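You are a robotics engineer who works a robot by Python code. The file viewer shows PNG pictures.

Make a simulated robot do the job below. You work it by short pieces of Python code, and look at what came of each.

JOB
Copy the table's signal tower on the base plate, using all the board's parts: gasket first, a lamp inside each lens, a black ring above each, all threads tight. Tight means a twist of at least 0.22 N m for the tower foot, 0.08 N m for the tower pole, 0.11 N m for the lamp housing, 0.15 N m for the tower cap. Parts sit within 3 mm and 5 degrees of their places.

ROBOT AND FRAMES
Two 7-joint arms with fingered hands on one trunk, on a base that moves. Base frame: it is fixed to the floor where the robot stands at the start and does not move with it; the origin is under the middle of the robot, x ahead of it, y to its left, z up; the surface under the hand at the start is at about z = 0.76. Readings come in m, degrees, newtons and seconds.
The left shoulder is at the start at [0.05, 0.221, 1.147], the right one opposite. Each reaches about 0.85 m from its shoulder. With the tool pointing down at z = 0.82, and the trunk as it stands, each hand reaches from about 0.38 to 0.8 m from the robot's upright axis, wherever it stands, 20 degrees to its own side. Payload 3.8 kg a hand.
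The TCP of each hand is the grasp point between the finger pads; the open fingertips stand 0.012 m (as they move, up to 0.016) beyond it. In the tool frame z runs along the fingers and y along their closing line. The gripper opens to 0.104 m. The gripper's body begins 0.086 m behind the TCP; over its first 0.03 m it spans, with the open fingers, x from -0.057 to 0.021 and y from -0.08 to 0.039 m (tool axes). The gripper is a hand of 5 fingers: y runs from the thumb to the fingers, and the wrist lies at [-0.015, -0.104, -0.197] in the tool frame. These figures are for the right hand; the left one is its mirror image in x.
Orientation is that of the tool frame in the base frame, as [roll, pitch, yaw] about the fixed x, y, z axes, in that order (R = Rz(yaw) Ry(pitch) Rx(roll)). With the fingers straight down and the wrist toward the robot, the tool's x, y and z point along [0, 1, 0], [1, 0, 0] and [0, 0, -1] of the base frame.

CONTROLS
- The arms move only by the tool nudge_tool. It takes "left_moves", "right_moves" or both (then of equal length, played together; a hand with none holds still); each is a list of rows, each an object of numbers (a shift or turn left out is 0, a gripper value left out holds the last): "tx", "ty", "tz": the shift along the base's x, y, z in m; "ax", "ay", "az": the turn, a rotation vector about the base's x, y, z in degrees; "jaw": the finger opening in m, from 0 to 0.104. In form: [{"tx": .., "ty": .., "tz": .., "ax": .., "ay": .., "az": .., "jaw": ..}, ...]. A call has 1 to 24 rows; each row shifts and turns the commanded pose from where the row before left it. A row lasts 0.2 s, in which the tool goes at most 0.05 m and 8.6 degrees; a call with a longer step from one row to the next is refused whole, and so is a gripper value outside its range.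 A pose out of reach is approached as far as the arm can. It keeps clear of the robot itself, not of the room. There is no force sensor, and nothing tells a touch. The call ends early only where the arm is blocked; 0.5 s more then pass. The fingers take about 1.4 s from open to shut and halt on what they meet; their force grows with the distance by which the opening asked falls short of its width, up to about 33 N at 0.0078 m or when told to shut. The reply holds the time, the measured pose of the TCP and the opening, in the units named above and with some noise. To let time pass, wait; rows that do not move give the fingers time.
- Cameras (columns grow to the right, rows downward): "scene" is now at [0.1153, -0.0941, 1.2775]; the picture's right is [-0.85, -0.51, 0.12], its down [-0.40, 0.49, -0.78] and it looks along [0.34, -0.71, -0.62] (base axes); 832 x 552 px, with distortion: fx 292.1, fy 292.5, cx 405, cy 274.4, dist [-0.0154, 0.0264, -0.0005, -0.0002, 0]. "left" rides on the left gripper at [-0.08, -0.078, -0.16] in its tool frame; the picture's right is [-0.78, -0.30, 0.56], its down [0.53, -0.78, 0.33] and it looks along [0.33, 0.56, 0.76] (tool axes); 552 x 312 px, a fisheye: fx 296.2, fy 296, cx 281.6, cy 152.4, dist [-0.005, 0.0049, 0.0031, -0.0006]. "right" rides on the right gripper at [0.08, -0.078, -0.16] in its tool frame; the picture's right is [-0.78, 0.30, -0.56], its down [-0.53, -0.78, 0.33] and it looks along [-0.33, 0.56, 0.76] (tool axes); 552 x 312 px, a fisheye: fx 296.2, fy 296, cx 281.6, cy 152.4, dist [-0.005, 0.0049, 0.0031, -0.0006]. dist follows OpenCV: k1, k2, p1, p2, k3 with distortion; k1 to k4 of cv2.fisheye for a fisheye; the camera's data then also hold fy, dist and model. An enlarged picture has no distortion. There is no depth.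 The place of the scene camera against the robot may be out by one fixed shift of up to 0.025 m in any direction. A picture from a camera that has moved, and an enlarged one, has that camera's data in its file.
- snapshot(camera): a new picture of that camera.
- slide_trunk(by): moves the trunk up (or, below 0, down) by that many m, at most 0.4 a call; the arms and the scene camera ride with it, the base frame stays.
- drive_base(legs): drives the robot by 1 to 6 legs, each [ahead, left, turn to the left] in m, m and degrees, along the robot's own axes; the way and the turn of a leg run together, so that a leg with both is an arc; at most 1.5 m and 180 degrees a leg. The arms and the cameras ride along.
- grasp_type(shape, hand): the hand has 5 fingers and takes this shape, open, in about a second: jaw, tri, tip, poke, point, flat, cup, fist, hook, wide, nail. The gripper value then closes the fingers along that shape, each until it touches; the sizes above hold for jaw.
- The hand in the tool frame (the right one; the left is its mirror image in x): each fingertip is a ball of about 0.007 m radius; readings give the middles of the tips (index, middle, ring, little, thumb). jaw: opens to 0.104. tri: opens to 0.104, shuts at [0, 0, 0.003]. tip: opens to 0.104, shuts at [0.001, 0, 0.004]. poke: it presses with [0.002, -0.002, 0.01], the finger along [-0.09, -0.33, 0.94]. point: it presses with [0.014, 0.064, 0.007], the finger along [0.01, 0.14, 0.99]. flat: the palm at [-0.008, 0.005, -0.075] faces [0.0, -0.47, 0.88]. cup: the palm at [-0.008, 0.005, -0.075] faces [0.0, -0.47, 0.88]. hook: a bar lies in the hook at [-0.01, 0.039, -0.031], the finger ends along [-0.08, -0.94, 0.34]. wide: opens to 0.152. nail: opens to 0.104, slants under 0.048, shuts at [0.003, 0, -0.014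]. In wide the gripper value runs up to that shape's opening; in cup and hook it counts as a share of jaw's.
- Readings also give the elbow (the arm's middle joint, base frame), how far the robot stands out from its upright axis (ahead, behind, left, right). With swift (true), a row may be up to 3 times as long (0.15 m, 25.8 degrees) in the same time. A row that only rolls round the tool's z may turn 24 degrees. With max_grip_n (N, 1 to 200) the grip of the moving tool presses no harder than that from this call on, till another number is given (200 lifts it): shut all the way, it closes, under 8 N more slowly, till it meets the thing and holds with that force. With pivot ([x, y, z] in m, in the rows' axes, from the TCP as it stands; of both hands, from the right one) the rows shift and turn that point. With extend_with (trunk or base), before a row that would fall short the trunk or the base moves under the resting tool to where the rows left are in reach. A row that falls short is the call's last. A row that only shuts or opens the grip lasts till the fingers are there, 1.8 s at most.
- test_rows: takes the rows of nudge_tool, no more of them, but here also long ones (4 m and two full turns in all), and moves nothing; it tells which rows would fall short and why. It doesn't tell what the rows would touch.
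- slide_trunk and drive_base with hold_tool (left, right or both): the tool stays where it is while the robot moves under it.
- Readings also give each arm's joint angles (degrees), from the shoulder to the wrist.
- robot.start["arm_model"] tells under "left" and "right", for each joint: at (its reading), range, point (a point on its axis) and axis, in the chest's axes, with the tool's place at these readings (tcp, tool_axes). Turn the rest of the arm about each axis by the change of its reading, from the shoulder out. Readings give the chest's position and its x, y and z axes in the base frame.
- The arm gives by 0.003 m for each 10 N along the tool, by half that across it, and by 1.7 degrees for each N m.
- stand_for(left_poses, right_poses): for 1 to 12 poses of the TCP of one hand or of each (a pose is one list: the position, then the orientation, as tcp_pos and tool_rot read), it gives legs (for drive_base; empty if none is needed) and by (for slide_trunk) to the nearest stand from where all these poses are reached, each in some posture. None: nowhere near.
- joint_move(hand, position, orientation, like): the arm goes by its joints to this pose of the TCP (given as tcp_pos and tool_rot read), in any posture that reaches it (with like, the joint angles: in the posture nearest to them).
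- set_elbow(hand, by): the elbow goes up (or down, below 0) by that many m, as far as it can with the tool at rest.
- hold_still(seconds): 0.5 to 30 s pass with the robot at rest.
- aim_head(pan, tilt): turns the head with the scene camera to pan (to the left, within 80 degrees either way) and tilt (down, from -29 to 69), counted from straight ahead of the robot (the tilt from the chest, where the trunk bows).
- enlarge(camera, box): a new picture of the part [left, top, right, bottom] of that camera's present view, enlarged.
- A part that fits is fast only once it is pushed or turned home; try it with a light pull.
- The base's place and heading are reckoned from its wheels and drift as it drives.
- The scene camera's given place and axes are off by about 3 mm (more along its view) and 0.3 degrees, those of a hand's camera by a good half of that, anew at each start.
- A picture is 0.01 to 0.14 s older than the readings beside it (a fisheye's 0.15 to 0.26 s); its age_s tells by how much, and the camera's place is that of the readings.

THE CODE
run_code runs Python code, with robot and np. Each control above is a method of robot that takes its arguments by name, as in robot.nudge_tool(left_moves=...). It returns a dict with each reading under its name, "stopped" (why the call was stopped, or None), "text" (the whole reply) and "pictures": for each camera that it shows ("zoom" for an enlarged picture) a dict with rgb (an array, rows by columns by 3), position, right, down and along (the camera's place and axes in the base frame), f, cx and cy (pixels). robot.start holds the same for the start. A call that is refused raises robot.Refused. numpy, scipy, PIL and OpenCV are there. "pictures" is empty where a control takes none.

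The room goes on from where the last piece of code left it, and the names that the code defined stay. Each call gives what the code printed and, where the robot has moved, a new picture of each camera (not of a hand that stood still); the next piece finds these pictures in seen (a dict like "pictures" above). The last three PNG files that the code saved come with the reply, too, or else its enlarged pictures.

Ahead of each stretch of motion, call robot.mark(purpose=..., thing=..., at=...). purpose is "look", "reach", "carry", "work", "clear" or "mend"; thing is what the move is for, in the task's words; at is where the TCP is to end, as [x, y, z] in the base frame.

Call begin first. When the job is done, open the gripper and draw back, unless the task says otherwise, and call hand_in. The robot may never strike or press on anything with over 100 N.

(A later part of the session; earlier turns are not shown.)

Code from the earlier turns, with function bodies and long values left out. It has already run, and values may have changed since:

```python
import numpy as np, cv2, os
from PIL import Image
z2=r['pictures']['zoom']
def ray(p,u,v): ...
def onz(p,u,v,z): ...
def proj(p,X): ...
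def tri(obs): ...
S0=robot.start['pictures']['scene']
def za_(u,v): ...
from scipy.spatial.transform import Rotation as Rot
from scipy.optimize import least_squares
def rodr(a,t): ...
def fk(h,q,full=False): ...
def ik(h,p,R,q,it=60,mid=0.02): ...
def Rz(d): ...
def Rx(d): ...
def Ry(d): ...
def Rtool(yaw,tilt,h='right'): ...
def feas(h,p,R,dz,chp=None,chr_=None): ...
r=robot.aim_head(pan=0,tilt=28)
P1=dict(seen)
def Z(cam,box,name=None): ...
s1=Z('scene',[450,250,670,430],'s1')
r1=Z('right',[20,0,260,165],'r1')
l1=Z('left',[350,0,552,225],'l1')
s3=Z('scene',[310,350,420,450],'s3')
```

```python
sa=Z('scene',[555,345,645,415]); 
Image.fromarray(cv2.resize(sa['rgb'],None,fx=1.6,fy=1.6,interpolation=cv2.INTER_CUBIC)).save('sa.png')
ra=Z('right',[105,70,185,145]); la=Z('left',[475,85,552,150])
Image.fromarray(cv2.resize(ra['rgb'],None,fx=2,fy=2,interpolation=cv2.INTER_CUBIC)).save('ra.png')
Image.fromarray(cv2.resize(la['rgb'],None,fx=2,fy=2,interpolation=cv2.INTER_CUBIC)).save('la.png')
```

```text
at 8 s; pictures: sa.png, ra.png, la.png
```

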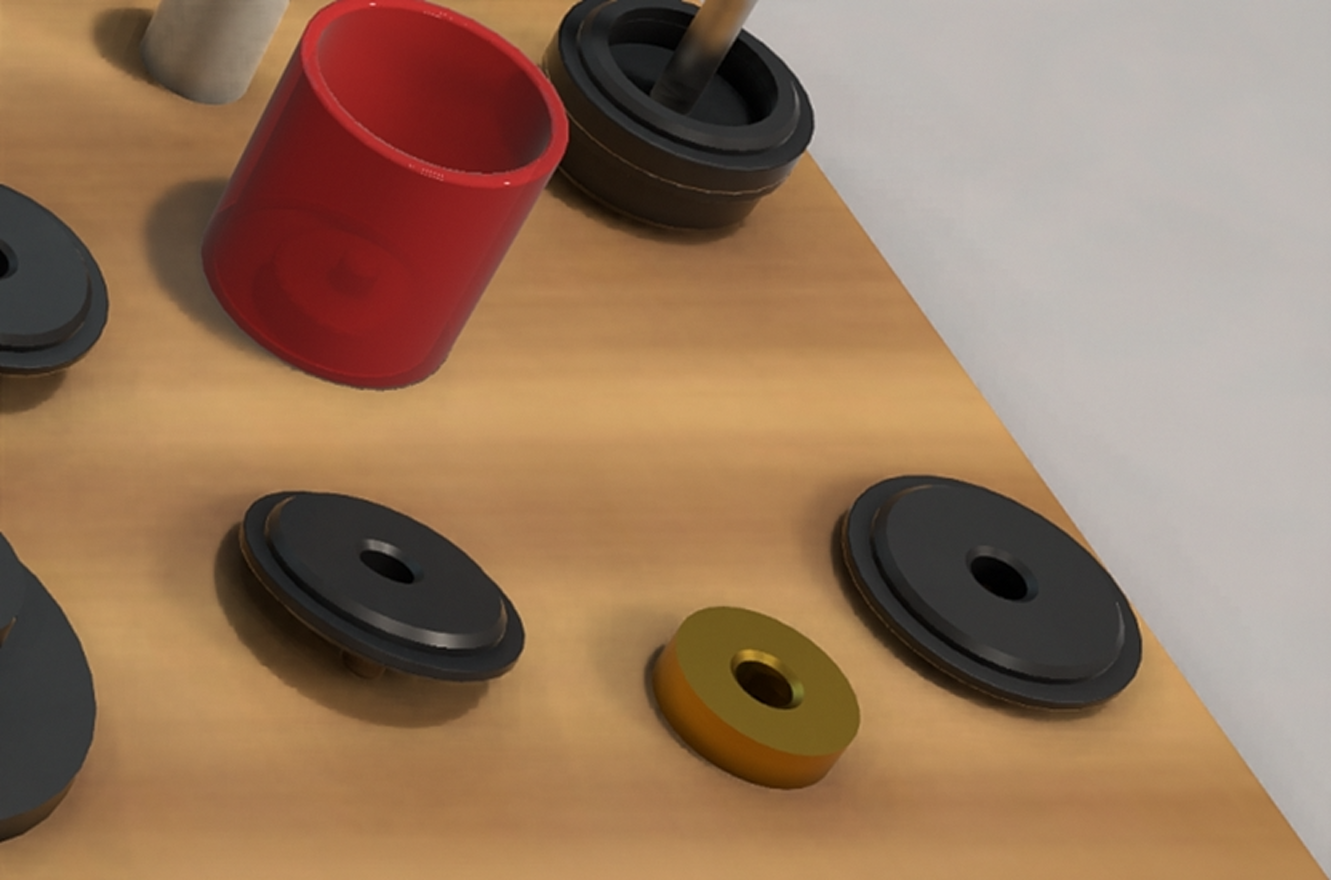

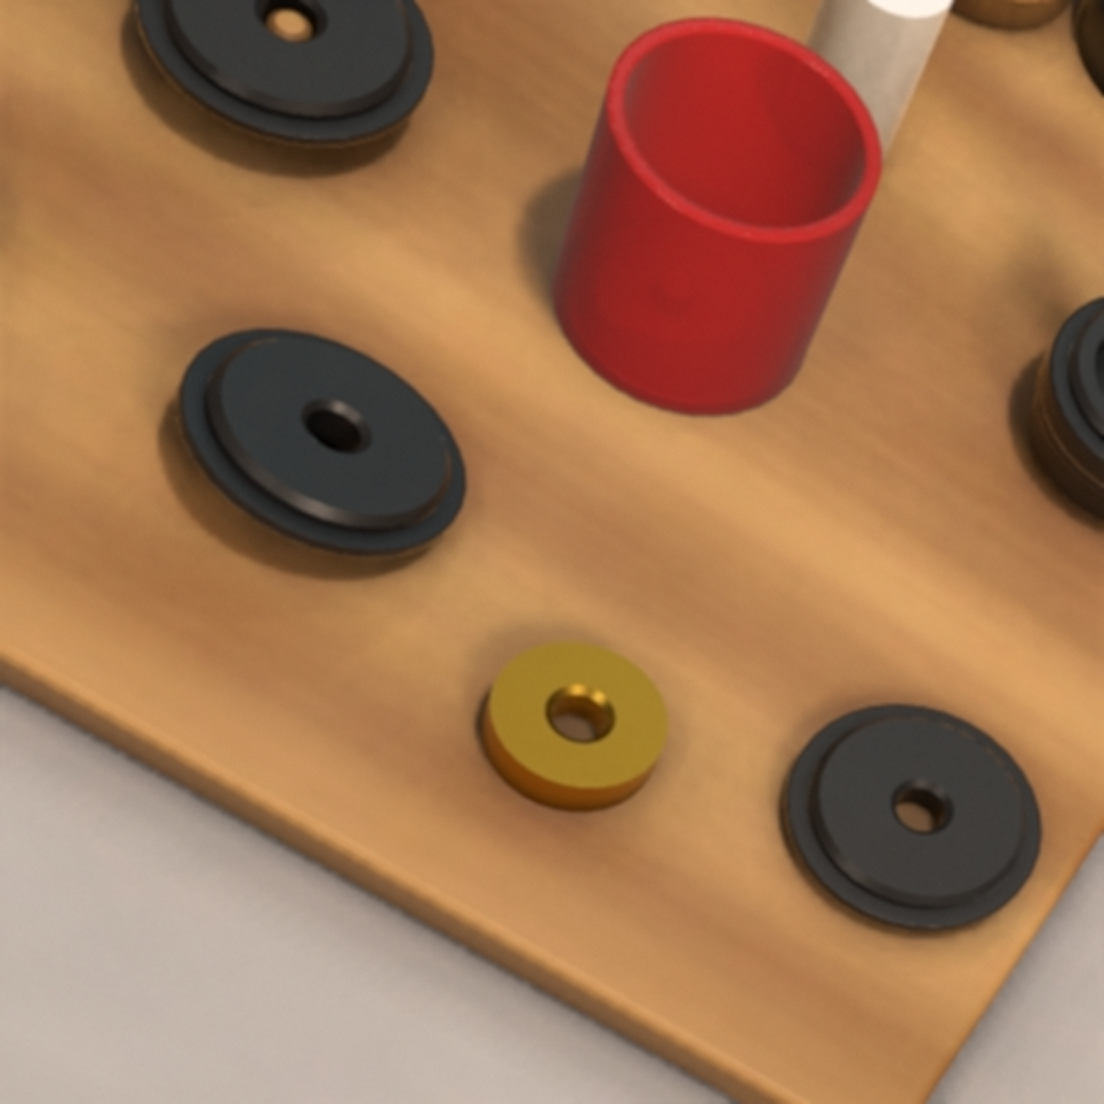

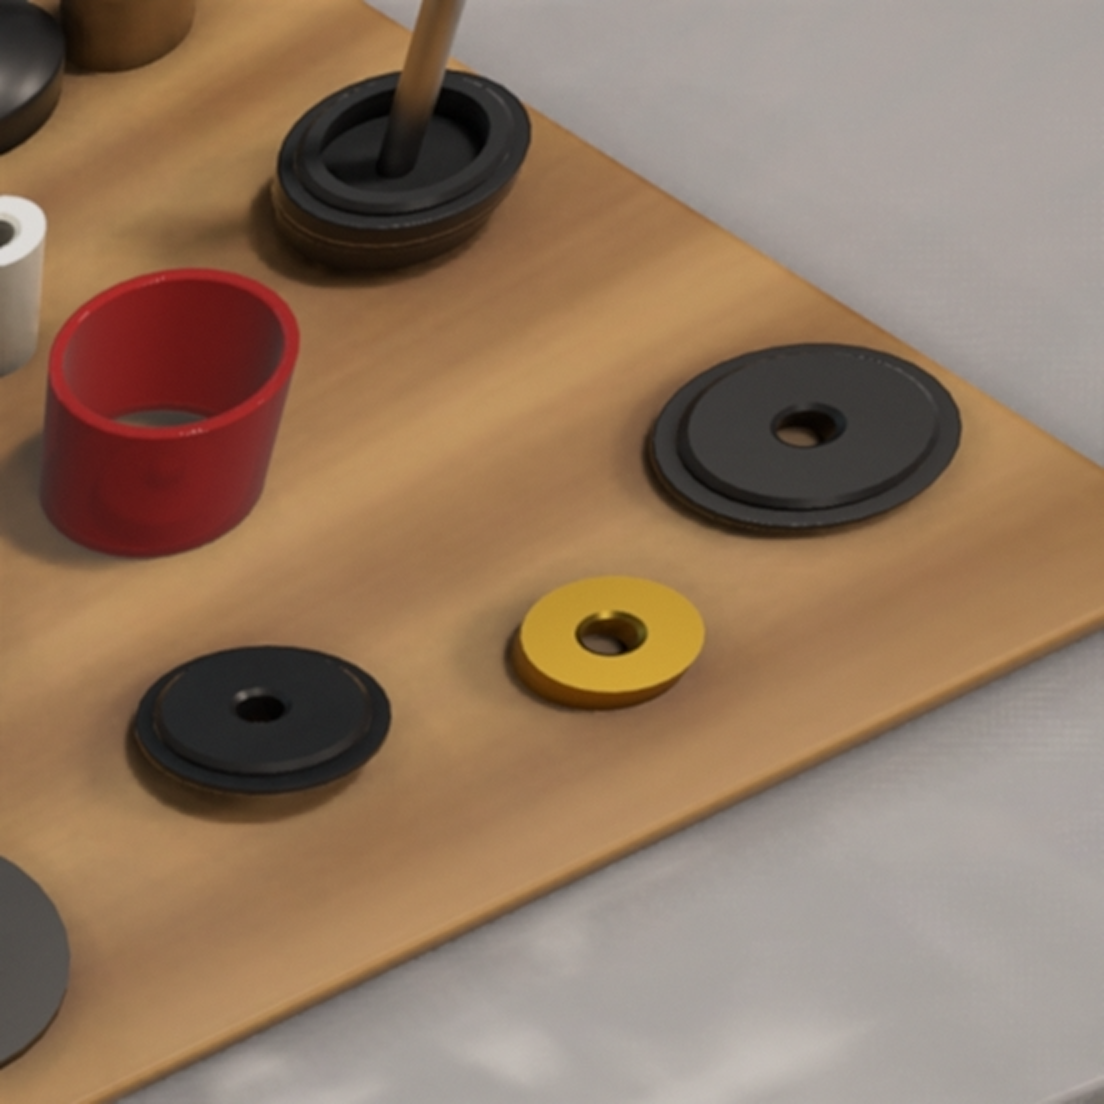

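```python
HD=12.3; OW=np.array([-0.0877,-0.8011,0]); RW=Rz(HD)
def toW(p): return (np.asarray(p,float)-OW)@RW
def toB(p): return np.asarray(p,float)@RW.T+OW
def camW(p):
    q=dict(p); q['position']=toW(p['position'])
    M=np.stack([np.asarray(p[k],float)@RW for k in ('right','down','along')],1)
    U,_,Vt=np.linalg.svd(M); M=U@Vt
    q['right'],q['down'],q['along']=M[:,0],M[:,1],M[:,2]
    return q
s1w,r1w,l1w=camW(s1),camW(r1),camW(l1)
pts={'gasket':((227,441),(167,248),(131,437)),
'foot':((359,423),(254,292),(209,391)),
'ringA':((281,352),(273,248),(143,360)),
'ringB':((373,352),(331,286),(203,325)),
'ringT':((471,426),(336,343),(289,342)),
'ringF':((621,430),(417,395),(411,279)),
'brass':((564,455),(370,381),(368,325)),
'blue':((188,315),(203,171),(76,381)),
'red':((483,311),(392,302),(270,262)),
'yellow':((331,204),(387,217),(137,240)),
'lamp1':((176,264),(245,160),(57,348)),
'lamp2':((265,264),(306,204),(109,314)),
'lamp3':((355,263),(362,244),(167,277)),
'lamp4':((444,262),(414,281),(230,236)),
'pole':((578,60),(531,214),(277,27)),
'disc1':((155,244),(281,168),(43,327)),
'disc2':((398,243),(428,274),(195,228)),
'cFL':((161,520),(74,249),(114,494)),
'cFR':((708,515),(413,440),(504,309)),
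'cBL':((101,227),(268,142),(10,331))}
D=[];X0={}
for n,(a,b,c) in pts.items():
    X,e=tri([(r1w,*b),(l1w,*c)]); X0[n]=X
    o,d=ray(s1w,*a); v=X-o; v=v-d*(v@d); D.append((d,v))
    print(n,X,round(e[0],4),v)
A=sum(np.eye(3)-np.outer(d,d) for d,v in D); sh=np.linalg.solve(A,sum(v for d,v in D)); print('shift',sh)
r=robot.snapshot(camera='scene'); print(r.keys(), r['text'])
```

```text
gasket [ 0.4712 -0.1658  0.7848] 0.0003 [-0.0049  0.0028 -0.004 ]
foot [ 0.4717 -0.2403  0.7995] 0.0005 [-0.0057  0.0036 -0.0055]
ringA [ 0.5311 -0.2162  0.7889] 0.0004 [-0.0049  0.0021 -0.0046]
ringB [ 0.5314 -0.2753  0.7895] 0.0004 [-0.0041  0.0026 -0.0045]
ringT [ 0.4809 -0.3144  0.7842] 0.0002 [-0.0042  0.0046 -0.0056]
ringF [ 0.4817 -0.4062  0.7795] 0.0 [-0.003   0.0055 -0.0065]
brass [ 0.4642 -0.3612  0.7836] 0.0002 [-0.0027  0.0046 -0.005 ]
blue [ 0.5327 -0.1539  0.8253] 0.0013 [-0.0049 -0.0015 -0.0034]
red [ 0.5355 -0.3352  0.8237] 0.0006 [-0.0041  0.0036 -0.0061]
yellow [ 0.6261 -0.2755  0.8272] 0.0016 [-0.006  -0.0008 -0.0056]
lamp1 [ 0.5789 -0.1564  0.8167] 0.0009 [-0.0065 -0.0004 -0.0057]
lamp2 [ 0.5801 -0.2153  0.816 ] 0.0003 [-0.0058  0.0012 -0.0058]
lamp3 [ 0.5804 -0.275   0.8165] 0.0002 [-0.0055  0.0023 -0.0063]
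lamp4 [ 0.5824 -0.3352  0.8151] 0.0 [-0.005   0.0033 -0.0069]
pole [ 0.632  -0.399   0.9462] 0.0001 [-0.004   0.0028 -0.0092]
disc1 [ 0.6307 -0.156   0.7809] 0.0 [-0.0062  0.0006 -0.0061]
disc2 [ 0.6311 -0.3345  0.7824] 0.0009 [-0.0049  0.0028 -0.0065]
cFL [ 0.4337 -0.1231  0.7698] 0.0005 [-0.0035  0.0006 -0.002 ]
cFR [ 0.4348 -0.4284  0.7724] 0.0018 [-0.0012  0.0064 -0.0062]
cBL [ 0.6598 -0.121   0.7697] 0.0006 [-0.0058  0.0006 -0.0058]
shift [ 0.0027 -0.0028 -0.015 ]
dict_keys(['stopped', 'text', 'taken', 'pictures']) taken
at 8 s; pictures: none, as the robot has not moved
```

```python
from scipy import ndimage as ndi
CAM={}
def upd(d):
    for k in ('scene','left','right'):
        if k in d: CAM[k]=camW(d[k])
upd(P1)
def ZW(cam,X,half=None,name=None,up=1):
    """enlarge round a point X (work frame)"""
    p=CAM[cam]; u,v=proj(p,X)[0]; H,Wd=p['rgb'].shape[:2]
    if half is None: half=46 if cam=='scene' else 44
    hx=half*(1.5 if cam=='scene' else 1)
    b=[max(0,u-hx),max(0,v-half),min(Wd,u+hx),min(H,v+half)]
    z=camW(Z(cam,b)); z['cam']=cam
    if name: sv(z['rgb'],name,up)
    return z
def sv(im,name,up=1):
    if up!=1: im=cv2.resize(im,None,fx=up,fy=up,interpolation=cv2.INTER_CUBIC)
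    Image.fromarray(np.ascontiguousarray(im)).save(name+'.png')
def basis(n):
    n=np.asarray(n,float); n=n/np.linalg.norm(n); a=np.cross([0,1,0],n); a/=np.linalg.norm(a); return a,np.cross(n,a),n
def circ(c,r,n=(0,0,1),N=72,a0=0,a1=360):
    a,b,_=basis(n); t=np.radians(np.linspace(a0,a1,N,endpoint=False))
    return np.asarray(c)+r*(np.outer(np.cos(t),a)+np.outer(np.sin(t),b))
def crop(z,X,rad,size=420,gam=1.0):
    """re-aimed virtual view centred on X"""
    o=z['position']; d=np.asarray(X)-o; L=np.linalg.norm(d); d=d/L
    rt=np.cross(d,[0,0,1.]); rt/=np.linalg.norm(rt); dn=np.cross(d,rt)
    f=size/2*L/rad
    q=dict(position=o,right=rt,down=dn,along=d,f=f,cx=(size-1)/2,cy=(size-1)/2,cam=z.get('cam'))
    uu,vv=np.meshgrid(np.arange(size),np.arange(size))
    P=o+L*(d+((uu.ravel()-q['cx'])/f)[:,None]*rt+((vv.ravel()-q['cy'])/f)[:,None]*dn)
    uv=proj(z,P).astype(np.float32)
    im=cv2.remap(z['rgb'],uv[:,0].reshape(size,size),uv[:,1].reshape(size,size),cv2.INTER_CUBIC)
    if gam!=1: im=(255*(im/255.)**gam).astype(np.uint8)
    q['rgb']=im; return q
def grid(ims,cols):
    h,w=ims[0].shape[:2]; rows=-(-len(ims)//cols); G=np.zeros((rows*h,cols*w,3),np.uint8)
    for i,m in enumerate(ims): G[i//cols*h:i//cols*h+h,i%cols*w:i%cols*w+w]=m
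    return G
X0['housing']=np.array([0.572,-0.395,0.79]); X0['cap']=np.array([0.631,-0.365,0.785]); X0['green']=np.array([0.628,-0.215,0.826]); X0['holder']=np.array([0.632,-0.397,0.795])
T1={}
for n in ['gasket','foot','ringA','ringB','ringT','ringF','brass','blue','red','yellow','green','lamp1','lamp2','lamp3','lamp4','pole','housing','cap']:
    T1[n]={}
    for c in ('scene','right','left'):
        try: T1[n][c]=ZW(c,X0[n]-(sh if c=='scene' else 0))
        except Exception as e: print(n,c,e)
for z in [T1[n]['scene'] for n in T1]: z['position']=z['position']+sh
sv(grid([crop(T1[n][c],X0[n],0.045,500,0.6)['rgb'] for n in ('gasket','foot') for c in ('scene','right','left')],3),'a')
sv(grid([crop(T1[n][c],X0[n],0.045,500,0.6)['rgb'] for n in ('housing','cap') for c in ('scene','right','left')],3),'b')
sv(grid([crop(T1[n][c],X0[n],0.035,500,0.6)['rgb'] for n in ('ringB','pole') for c in ('scene','right','left')],3),'c')
```

```text
at 8 s; pictures: a.png, b.png, c.png
```

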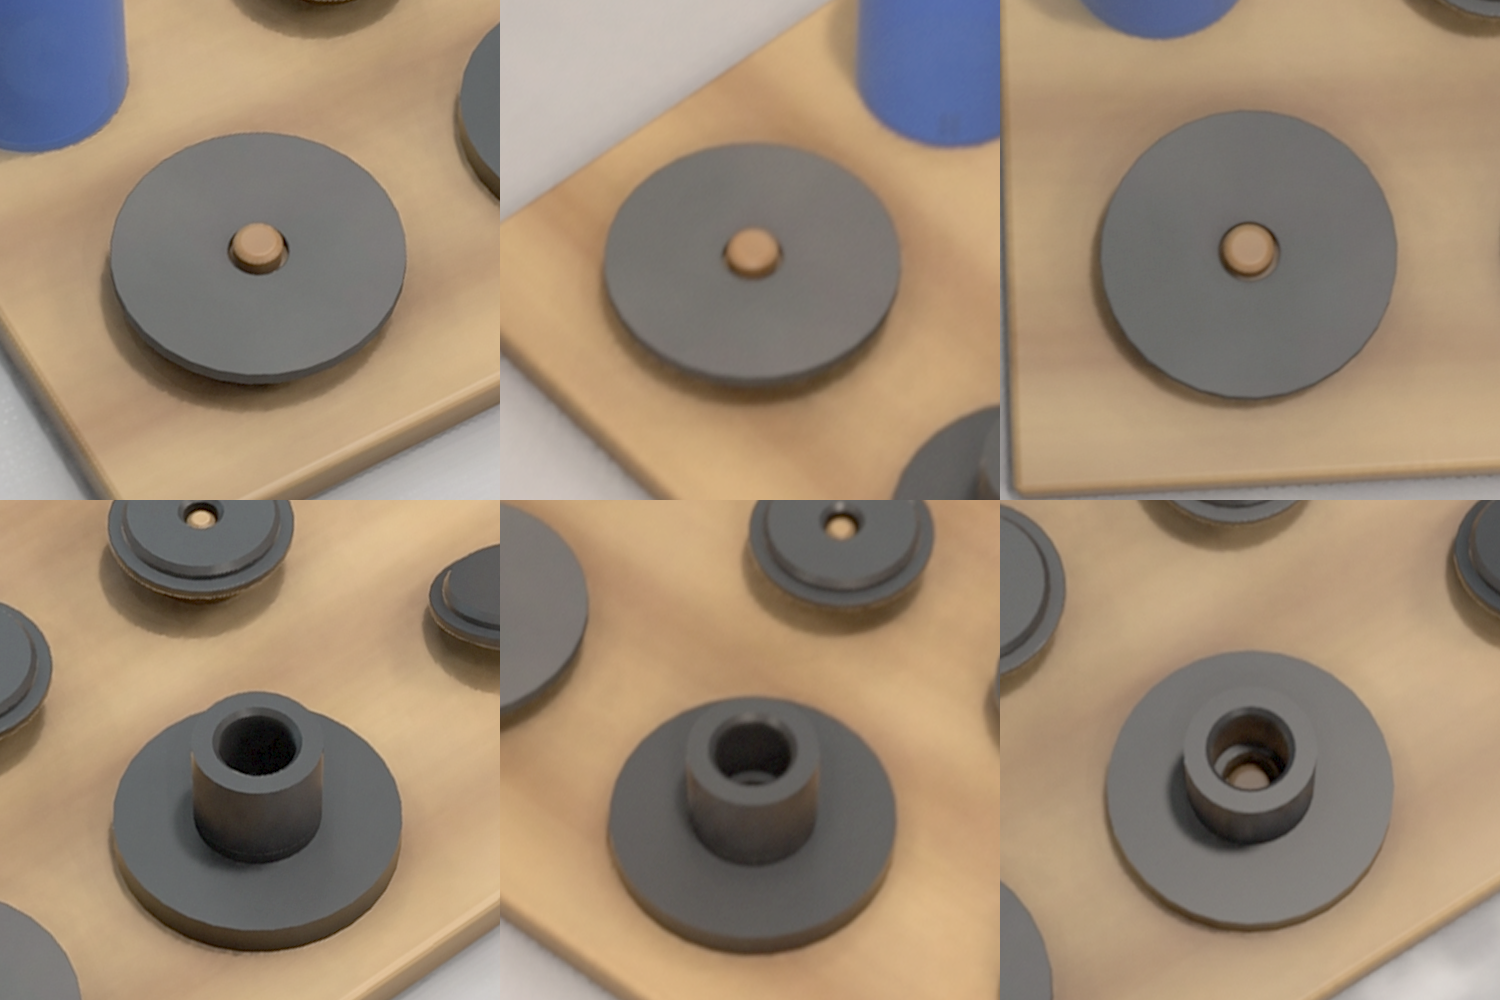

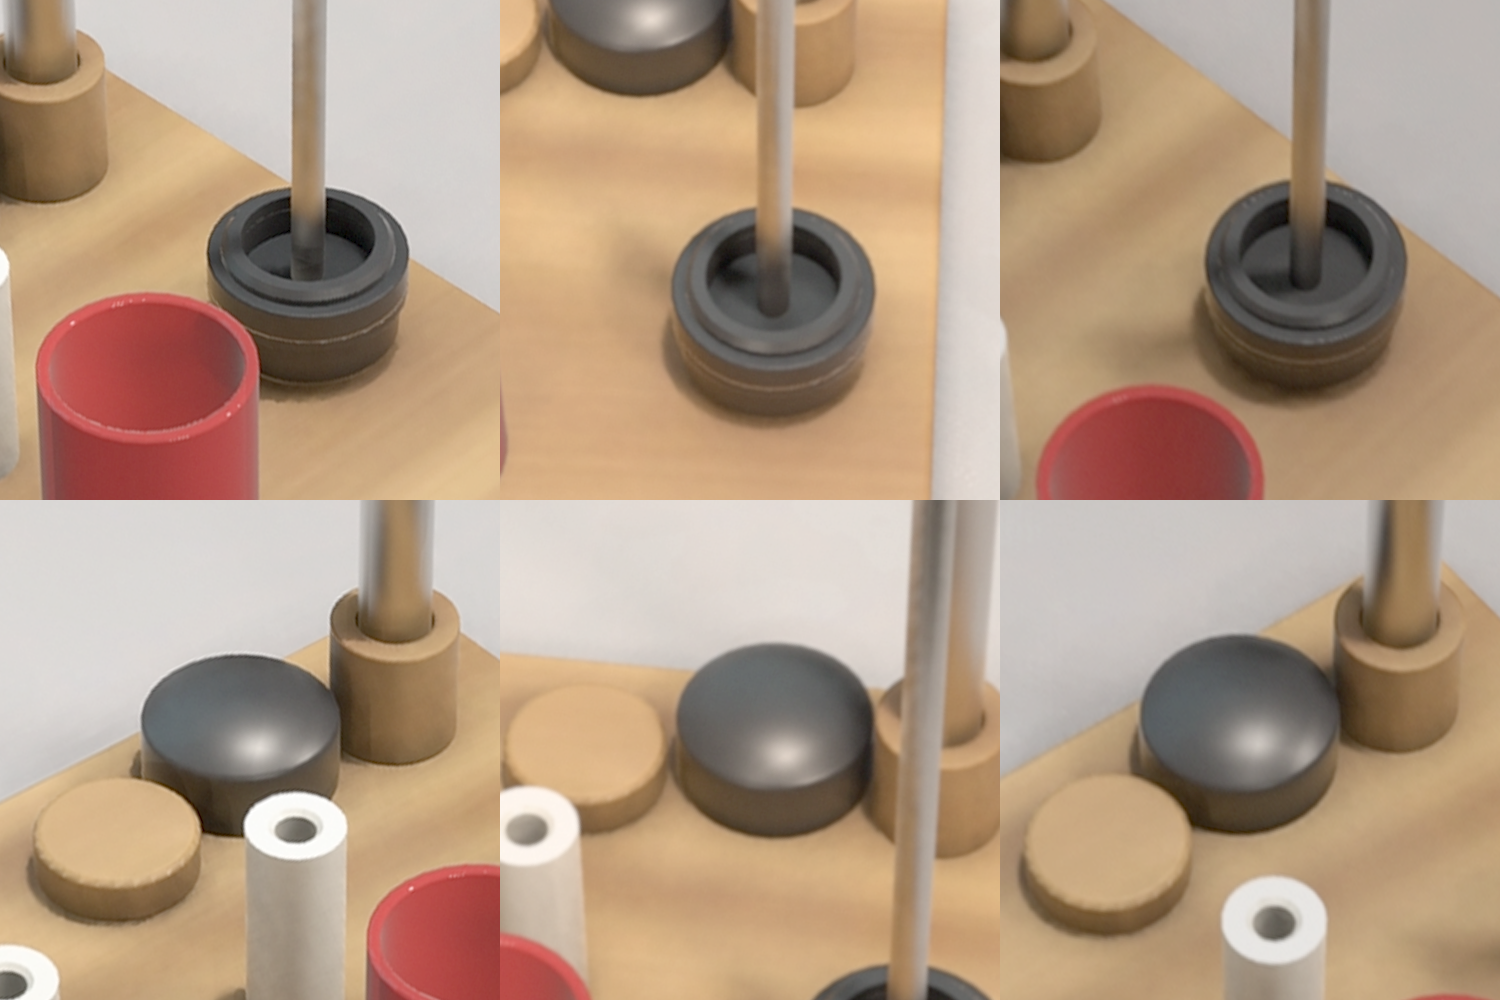

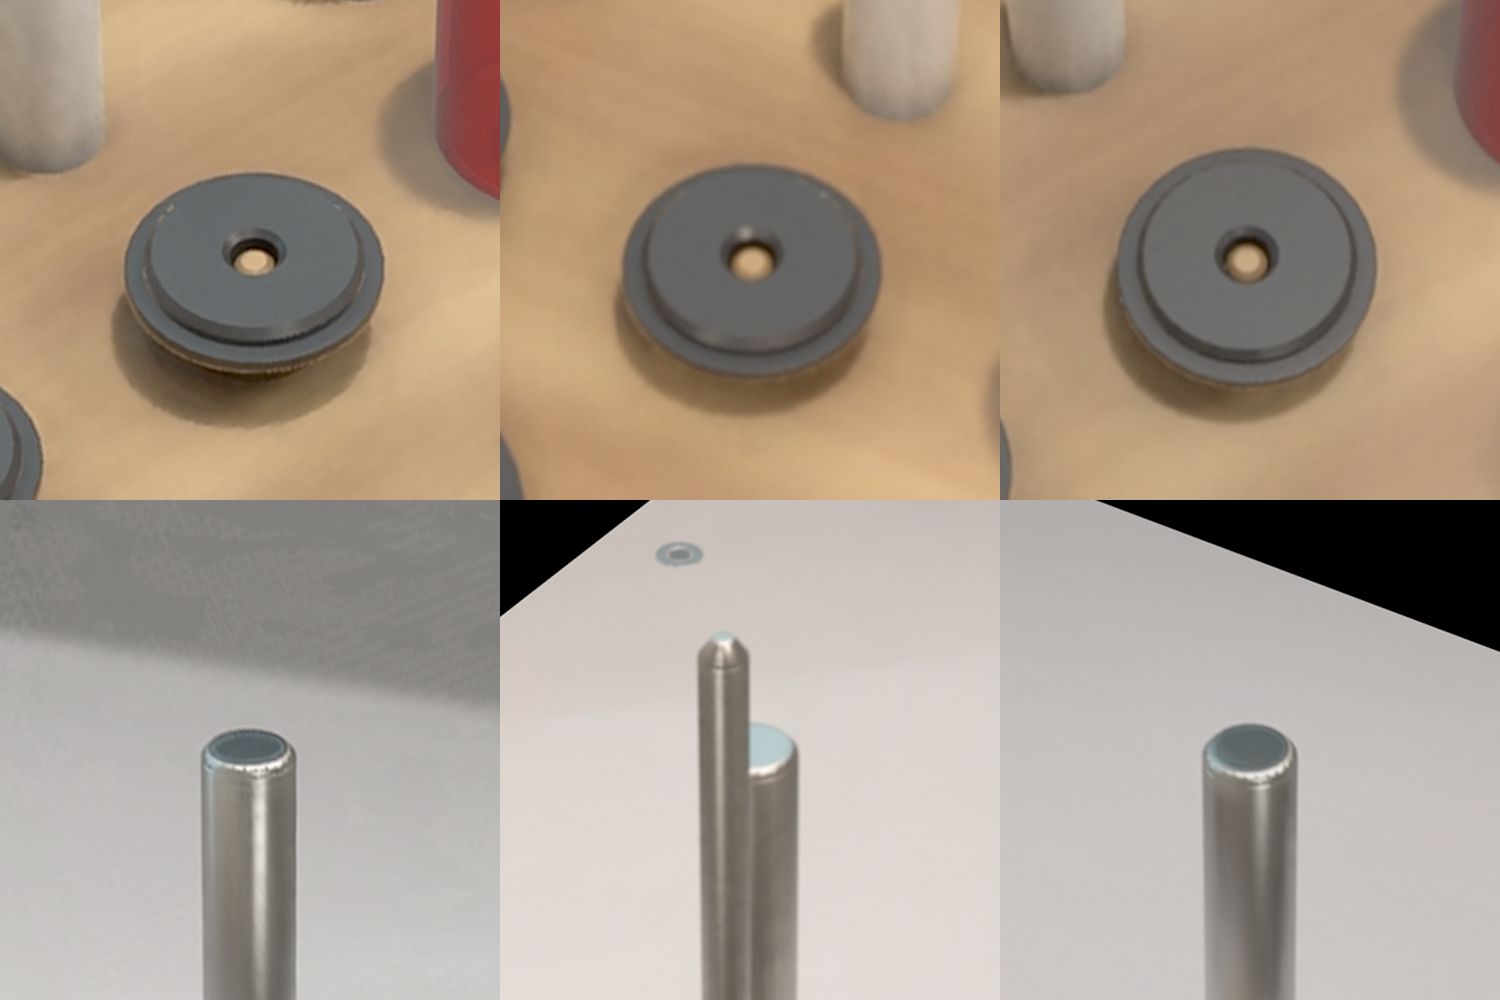

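```python
for z in [T1[n]['scene'] for n in T1]: z['position']=z['position']-sh
CAL={'scene':np.r_[0,0,0,0,0,0.],'left':np.zeros(6),'right':np.zeros(6),'shift':sh.copy()}
def Mof(z): return np.stack([z['right'],z['down'],z['along']],1)
def pose_c(cam,pos,M,cal=None):
    cal=CAL if cal is None else cal; d=cal[cam]
    p=pos+M@d[:3]+(cal['shift'] if cam=='scene' else 0)
    return p,M@Rot.from_rotvec(d[3:]).as_matrix()
def cor(z,cam=None):
    cam=cam or z['cam']; q=dict(z); p,M=pose_c(cam,z['position'],Mof(z))
    q['position']=p; q['right'],q['down'],q['along']=M.T; q['cam']=cam; return q
def edges(z,c,r,n=(0,0,1),srch=0.0015,arcs=((0,360),),N=90,pol=0,thr=2.0,sig=1.2,chan=None):
    """edge points near the circle; arcs in degrees from the direction toward the camera; returns unit rays in the raw camera's axes"""
    zc=cor(z); o=zc['position']; c=np.asarray(c,float)
    q=crop(zc,c,r+0.006,size=int(2*(r+0.006)/0.00012))
    im=q['rgb'].astype(float); im=np.sqrt(im+4)*16
    im=ndi.gaussian_filter(im,(sig,sig,0))
    a0=np.degrees(np.arctan2(*(o-c)[1::-1]))
    ts=np.concatenate([np.arange(a,b,360/N) for a,b in arcs])+a0
    a,b,_=basis(n); t=np.radians(ts)
    P=c+r*(np.outer(np.cos(t),a)+np.outer(np.sin(t),b)); P2=c+r*(np.outer(np.cos(t+.01),a)+np.outer(np.sin(t+.01),b))
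    uv=proj(q,P); tg=proj(q,P2)-uv; tg/=np.linalg.norm(tg,axis=1)[:,None]; nr=np.stack([tg[:,1],-tg[:,0]],1)
    nr*=np.sign(np.sum(nr*(uv-proj(q,c)),1))[:,None]
    S=srch/0.00012; s=np.arange(-S,S+.01,0.5); out=[]
    for p,nn,tt in zip(uv,nr,tg):
        prof=0
        for k in (-2,0,2):
            pp=p+k*tt+s[:,None]*nn
            prof=prof+np.stack([ndi.map_coordinates(im[...,ch],[pp[:,1],pp[:,0]],order=1,mode='nearest') for ch in range(3)],1)/3
        g=np.gradient(prof,0.5,axis=0)
        m=np.linalg.norm(g,axis=1) if chan is None else g@np.array(chan)
        if pol: m=m*(np.sign(g.sum(1))==pol)
        i=int(np.argmax(m))
        if i in (0,len(s)-1) or m[i]<thr: continue
        w=m[max(0,i-4):i+5]; w=np.clip(w-0.6*m[i],0,None); e=(w@s[max(0,i-4):i+5])/w.sum()
        out.append(p+e*nn)
    out=np.array(out).reshape(-1,2)
    d=((out[:,0]-q['cx'])/q['f'])[:,None]*q['right']+((out[:,1]-q['cy'])/q['f'])[:,None]*q['down']+q['along']
    d/=np.linalg.norm(d,axis=1)[:,None]
    return dict(cam=z['cam'],pos=z['position'],M=Mof(z),rays=d@Mof(zc),q=q,uv=out)
def cres(ob,c,r,n=(0,0,1),cal=None):
    p,M=pose_c(ob['cam'],ob['pos'],ob['M'],cal); d=ob['rays']@M.T; n=np.asarray(n,float); n=n/np.linalg.norm(n)
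    t=((c-p)@n)/(d@n); X=p+t[:,None]*d-c; rr=np.linalg.norm(X,axis=1); u=X/rr[:,None]
    tg=np.cross(n,u); m=np.cross(tg,d); m/=np.linalg.norm(m,axis=1)[:,None]
    return (rr-r)*np.abs(np.sum(m*u,1))
def fitc(obs,c,r,n=(0,0,1),free='xyzr'):
    x0=np.r_[c,r,n[0]/n[2],n[1]/n[2]]; idx=['xyzrab'.index(k) for k in free]
    def un(v): x=x0.copy(); x[idx]=v; return x
    def f(v):
        x=un(v); return np.concatenate([cres(o,x[:3],x[3],(x[4],x[5],1)) for o in obs])*1e3
    s=least_squares(f,x0[idx],loss='soft_l1',f_scale=0.15,x_scale=np.array([1e-3]*4+[.05,.05])[idx])
    s=least_squares(f,s.x,loss='cauchy',f_scale=0.15,x_scale=np.array([1e-3]*4+[.05,.05])[idx])
    return un(s.x),float(np.median(np.abs(s.fun)))
def show(ob,circles,size=380,gam=0.65):
    q=ob['q']; k=size/q['rgb'].shape[0]; im=cv2.resize((255*(q['rgb']/255.)**gam).astype(np.uint8),(size,size),interpolation=cv2.INTER_AREA)
    for p in ob['uv']: cv2.circle(im,tuple(np.round((p+.5)*k*16-8).astype(int)),20,(255,0,0),-1,cv2.LINE_AA,4)
    for cc in circles:
        cv2.polylines(im,[np.round((proj(q,circ(*cc))+.5)*k*16-8).astype(np.int32)],True,(0,255,0),1,cv2.LINE_AA,4)
    return im
FE={'gasket':(X0['gasket']-[0,0,.002],0.0265,((60,300),)),
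'ringA':(X0['ringA']-[0,0,.003],0.018,((55,305),)),'ringB':(X0['ringB']-[0,0,.003],0.018,((55,305),)),'ringF':(X0['ringF']-[0,0,.003],0.018,((55,305),)),
'brass':(X0['brass'],0.0115,((0,360),)),
'lamp1':(X0['lamp1'],0.008,((0,360),)),'lamp2':(X0['lamp2'],0.008,((0,360),)),'lamp3':(X0['lamp3'],0.008,((0,360),)),'lamp4':(X0['lamp4'],0.008,((0,360),)),
'blue':(X0['blue'],0.018,((85,275),)),'red':(X0['red'],0.018,((85,275),)),'yellow':(X0['yellow'],0.018,((85,275),))}
OBS={};FIT={};ims=[]
for n,(c,r,arcs) in FE.items():
    OBS[n]=[]
    for cam in ('scene','right','left'):
        cc=c.copy();rr=r
        for s_ in (0.0025,0.001):
            ob=edges(T1[n][cam],cc,rr,srch=s_,arcs=arcs); x,e=fitc([ob],cc,rr,free='xyr'); cc=x[:3]; rr=x[3]
        OBS[n].append(ob); ims.append(show(ob,[(cc,rr)],250))
    x,e=fitc(OBS[n],c,r); FIT[n]=x; print(n,x[:4],round(e,3))
sv(grid(ims,6),'a')
```

```text
gasket [ 0.4706 -0.1672  0.7845  0.0267] 0.132
ringA [ 0.5309 -0.2164  0.7861  0.0183] 0.095
ringB [ 0.5311 -0.2758  0.7861  0.0183] 0.072
ringF [ 0.4808 -0.4063  0.7784  0.0183] 0.224
brass [ 0.4638 -0.3622  0.7823  0.0114] 0.256
lamp1 [ 0.5812 -0.1553  0.8152  0.0085] 0.121
lamp2 [ 0.5814 -0.2151  0.8154  0.0086] 0.159
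lamp3 [ 0.5813 -0.2753  0.8161  0.0086] 0.162
lamp4 [ 0.5817 -0.335   0.8161  0.0086] 0.078
blue [ 0.5338 -0.1529  0.8228  0.018 ] 0.119
red [ 0.5361 -0.3359  0.8224  0.0182] 0.06
yellow [ 0.6309 -0.2748  0.822   0.0183] 0.217
at 8 s; pictures: a.png
```

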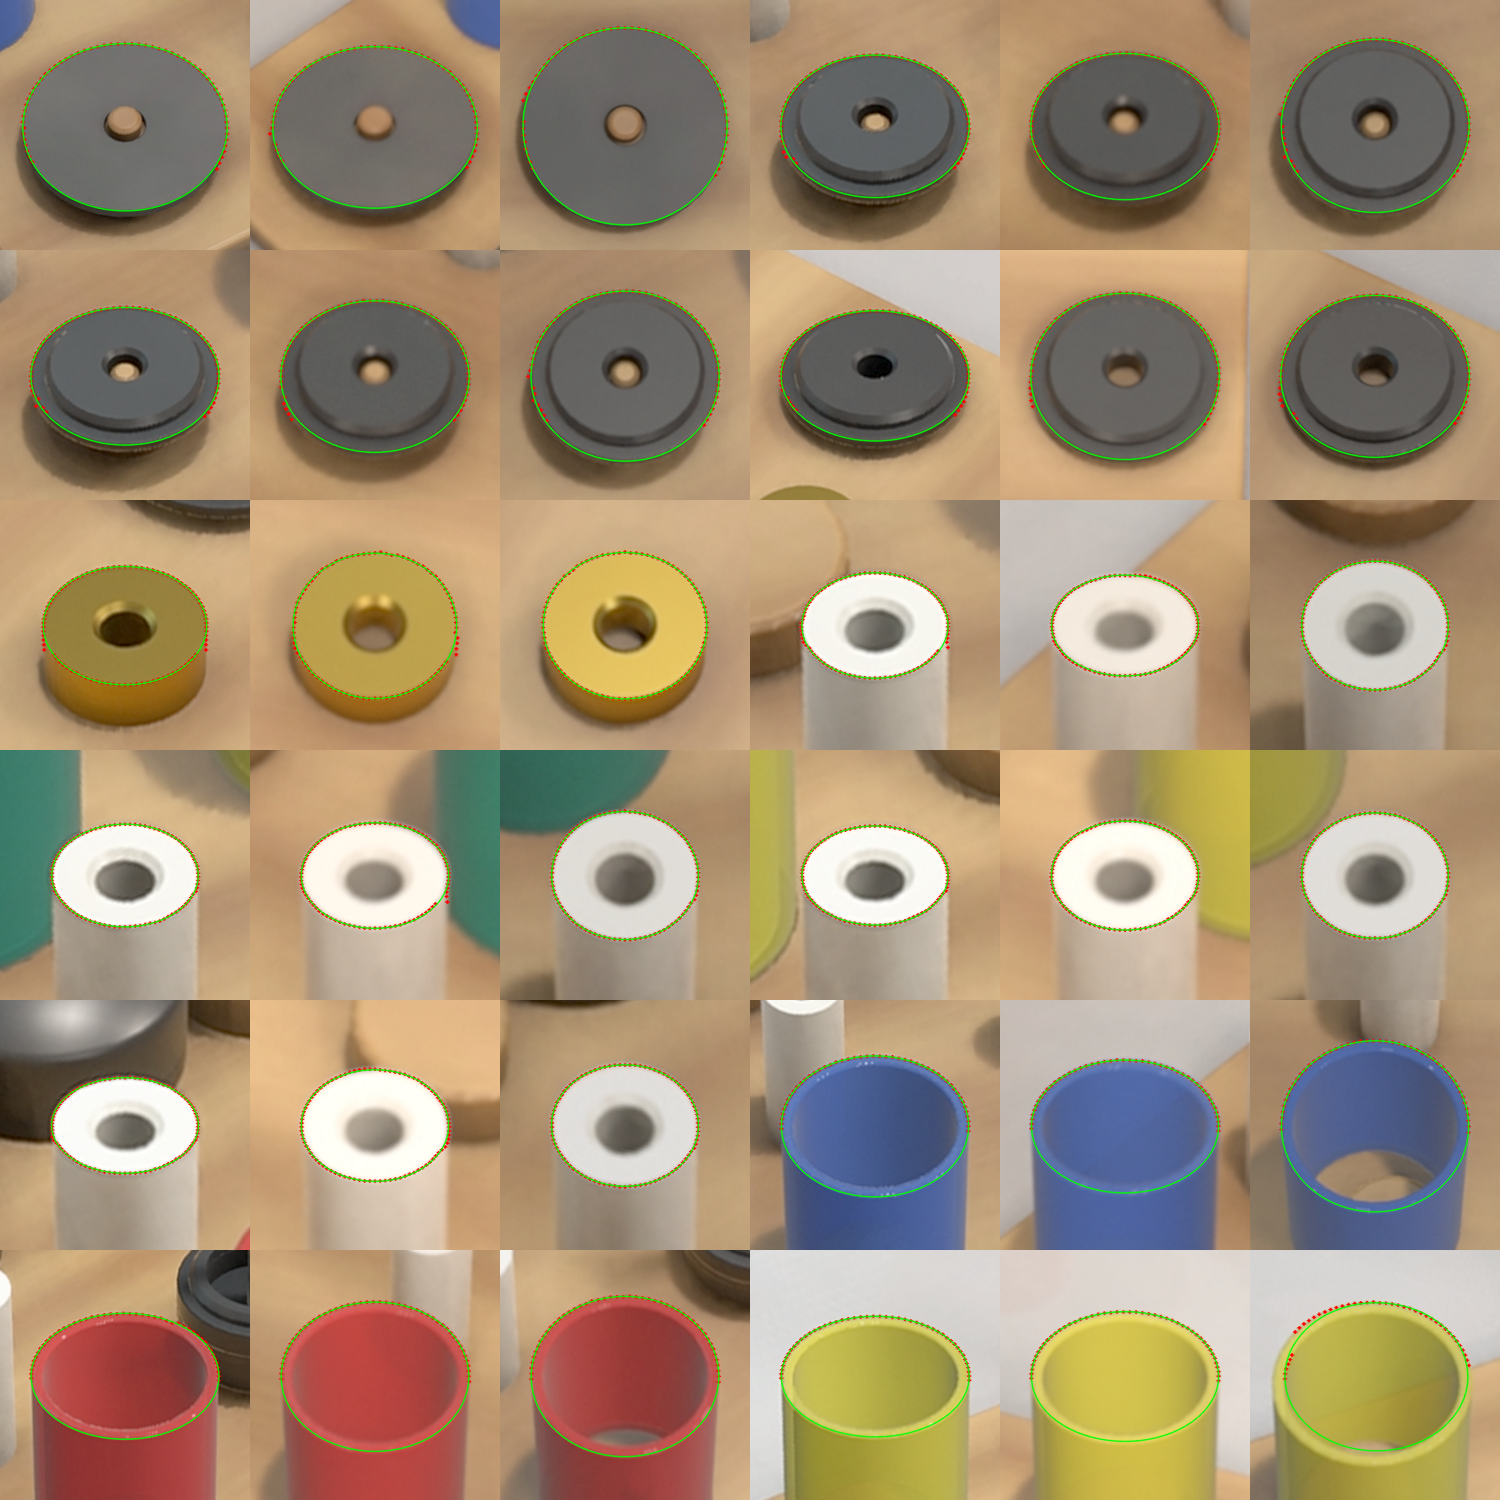

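```python
def bundle(OB,FT,fixr={},verbose=True,tilt=()):
    names=list(OB); 
    def un(v):
        cal={'scene':v[0:6],'left':v[6:12],'right':v[12:18],'shift':v[18:21]}
        return cal,{n:v[21+4*i:25+4*i] for i,n in enumerate(names)}
    sg=np.r_[[.002,.002,.003],[np.radians(.25)]*3,[.0012,.0012,.0017],[np.radians(.15)]*3,[.0012,.0012,.0017],[np.radians(.15)]*3,[.012]*3]
    def f(v):
        cal,F=un(v); R=[]
        for n in names:
            for o in OB[n]:
                e=cres(o,F[n][:3],F[n][3],cal=cal)/0.00015
                e=np.sign(e)*np.sqrt(np.log1p(e*e))
                R.append(e*np.sqrt(6/max(len(e),6))*o.get('w',1))
        return np.concatenate(R+[v[:21]/sg])
    v0=np.r_[CAL['scene'],CAL['left'],CAL['right'],CAL['shift'],np.concatenate([FT[n][:4] for n in names])]
    s=least_squares(f,v0,x_scale=1e-3); cal,F=un(s.x)
    if verbose:
        for k in cal: print(k,cal[k][:3]*1e3,np.degrees(cal[k][3:]))
        for n in names: print(n,F[n],np.round([np.median(np.abs(cres(o,F[n][:3],F[n][3],cal=cal)))*1e3 for o in OB[n]],2))
    return cal,F
OBS['yellow']=OBS['yellow'][:2]
for n in ['ringA','ringB','ringF','gasket']: pass
cal,F=bundle(OBS,FIT); CAL.update({k:v.copy() for k,v in cal.items()}); FIT.update(F)
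s1w['cam']='scene'; r1w['cam']='right'; l1w['cam']='left'
print('rod tip',tri([(cor(s1w),707,36),(cor(r1w),535,199)]))
stud0=onz(cor(camW(s3),'scene'),394,223,0.79); print(stud0)
zs=ZW('scene',stud0-sh); zl_=ZW('left',stud0)
sv(grid([crop(cor(z),stud0,0.025,500,0.7)['rgb'] for z in (zs,zl_)],2),'a')
S0w=cor(camW(S0),'scene')
print('panel',tri([(S0w,441,57),(cor(CAM['right'],'right'),543,72)]),tri([(S0w,413,53),(cor(CAM['right'],'right'),510,20)]),tri([(S0w,385,80),(cor(CAM['scene'],'scene'),731,128)]),tri([(S0w,384,96),(cor(CAM['scene'],'scene'),710,162)]))
z=Z('left',[95,95,140,135]); sv((255*(z['rgb']/255.)**0.6).astype(np.uint8),'b',2)
sv((255*(z2['rgb'][150:400,80:330]/255.)**0.6).astype(np.uint8),'c',4)
```

```text
scene [0.0118 0.3261 0.5351] [0.201  0.1004 0.1075]
left [ 0.0615  0.0582 -0.3753] [-0.0478  0.0544 -0.0333]
right [ 0.0239 -0.1928  0.0535] [-0.058  -0.0616 -0.0256]
shift [ -0.058   -0.4252 -14.4526] []
gasket [ 0.4708 -0.1662  0.783   0.0268] [0.03 0.06 0.06]
ringA [ 0.5311 -0.2158  0.7849  0.0184] [0.07 0.06 0.03]
ringB [ 0.531  -0.2754  0.7851  0.0184] [0.06 0.05 0.03]
ringF [ 0.4805 -0.4061  0.7774  0.0184] [0.02 0.04 0.04]
brass [ 0.4637 -0.3618  0.7812  0.0114] [0.03 0.04 0.03]
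lamp1 [ 0.5803 -0.1555  0.8154  0.0085] [0.04 0.05 0.01]
lamp2 [ 0.5806 -0.2153  0.8155  0.0086] [0.03 0.04 0.02]
lamp3 [ 0.581  -0.275   0.8156  0.0085] [0.06 0.05 0.02]
lamp4 [ 0.5814 -0.3349  0.8156  0.0086] [0.04 0.04 0.03]
blue [ 0.5342 -0.1521  0.8214  0.0181] [0.03 0.05 0.03]
red [ 0.5359 -0.3356  0.8218  0.0182] [0.06 0.04 0.02]
yellow [ 0.6307 -0.2747  0.8219  0.0181] [0.02 0.01]
rod tip (array([ 0.5609, -0.3989,  1.0091]), [0.0006312366579817856, 0.0006312366579819382])
[0.4766 0.0792 0.79  ]
panel (array([ 0.6713, -0.7975,  1.2388]), [0.000835927669364134, 0.0008359276693645179]) (array([ 0.7735, -0.7405,  1.2343]), [0.0030124791785049836, 0.0030124791785051436]) (array([ 0.8642, -0.6886,  1.1409]), [0.003202076116311063, 0.003202076116311519]) (array([ 0.8643, -0.6911,  1.0793]), [0.001813272634731698, 0.001813272634731933])
at 8 s; pictures: a.png, b.png, c.png
```

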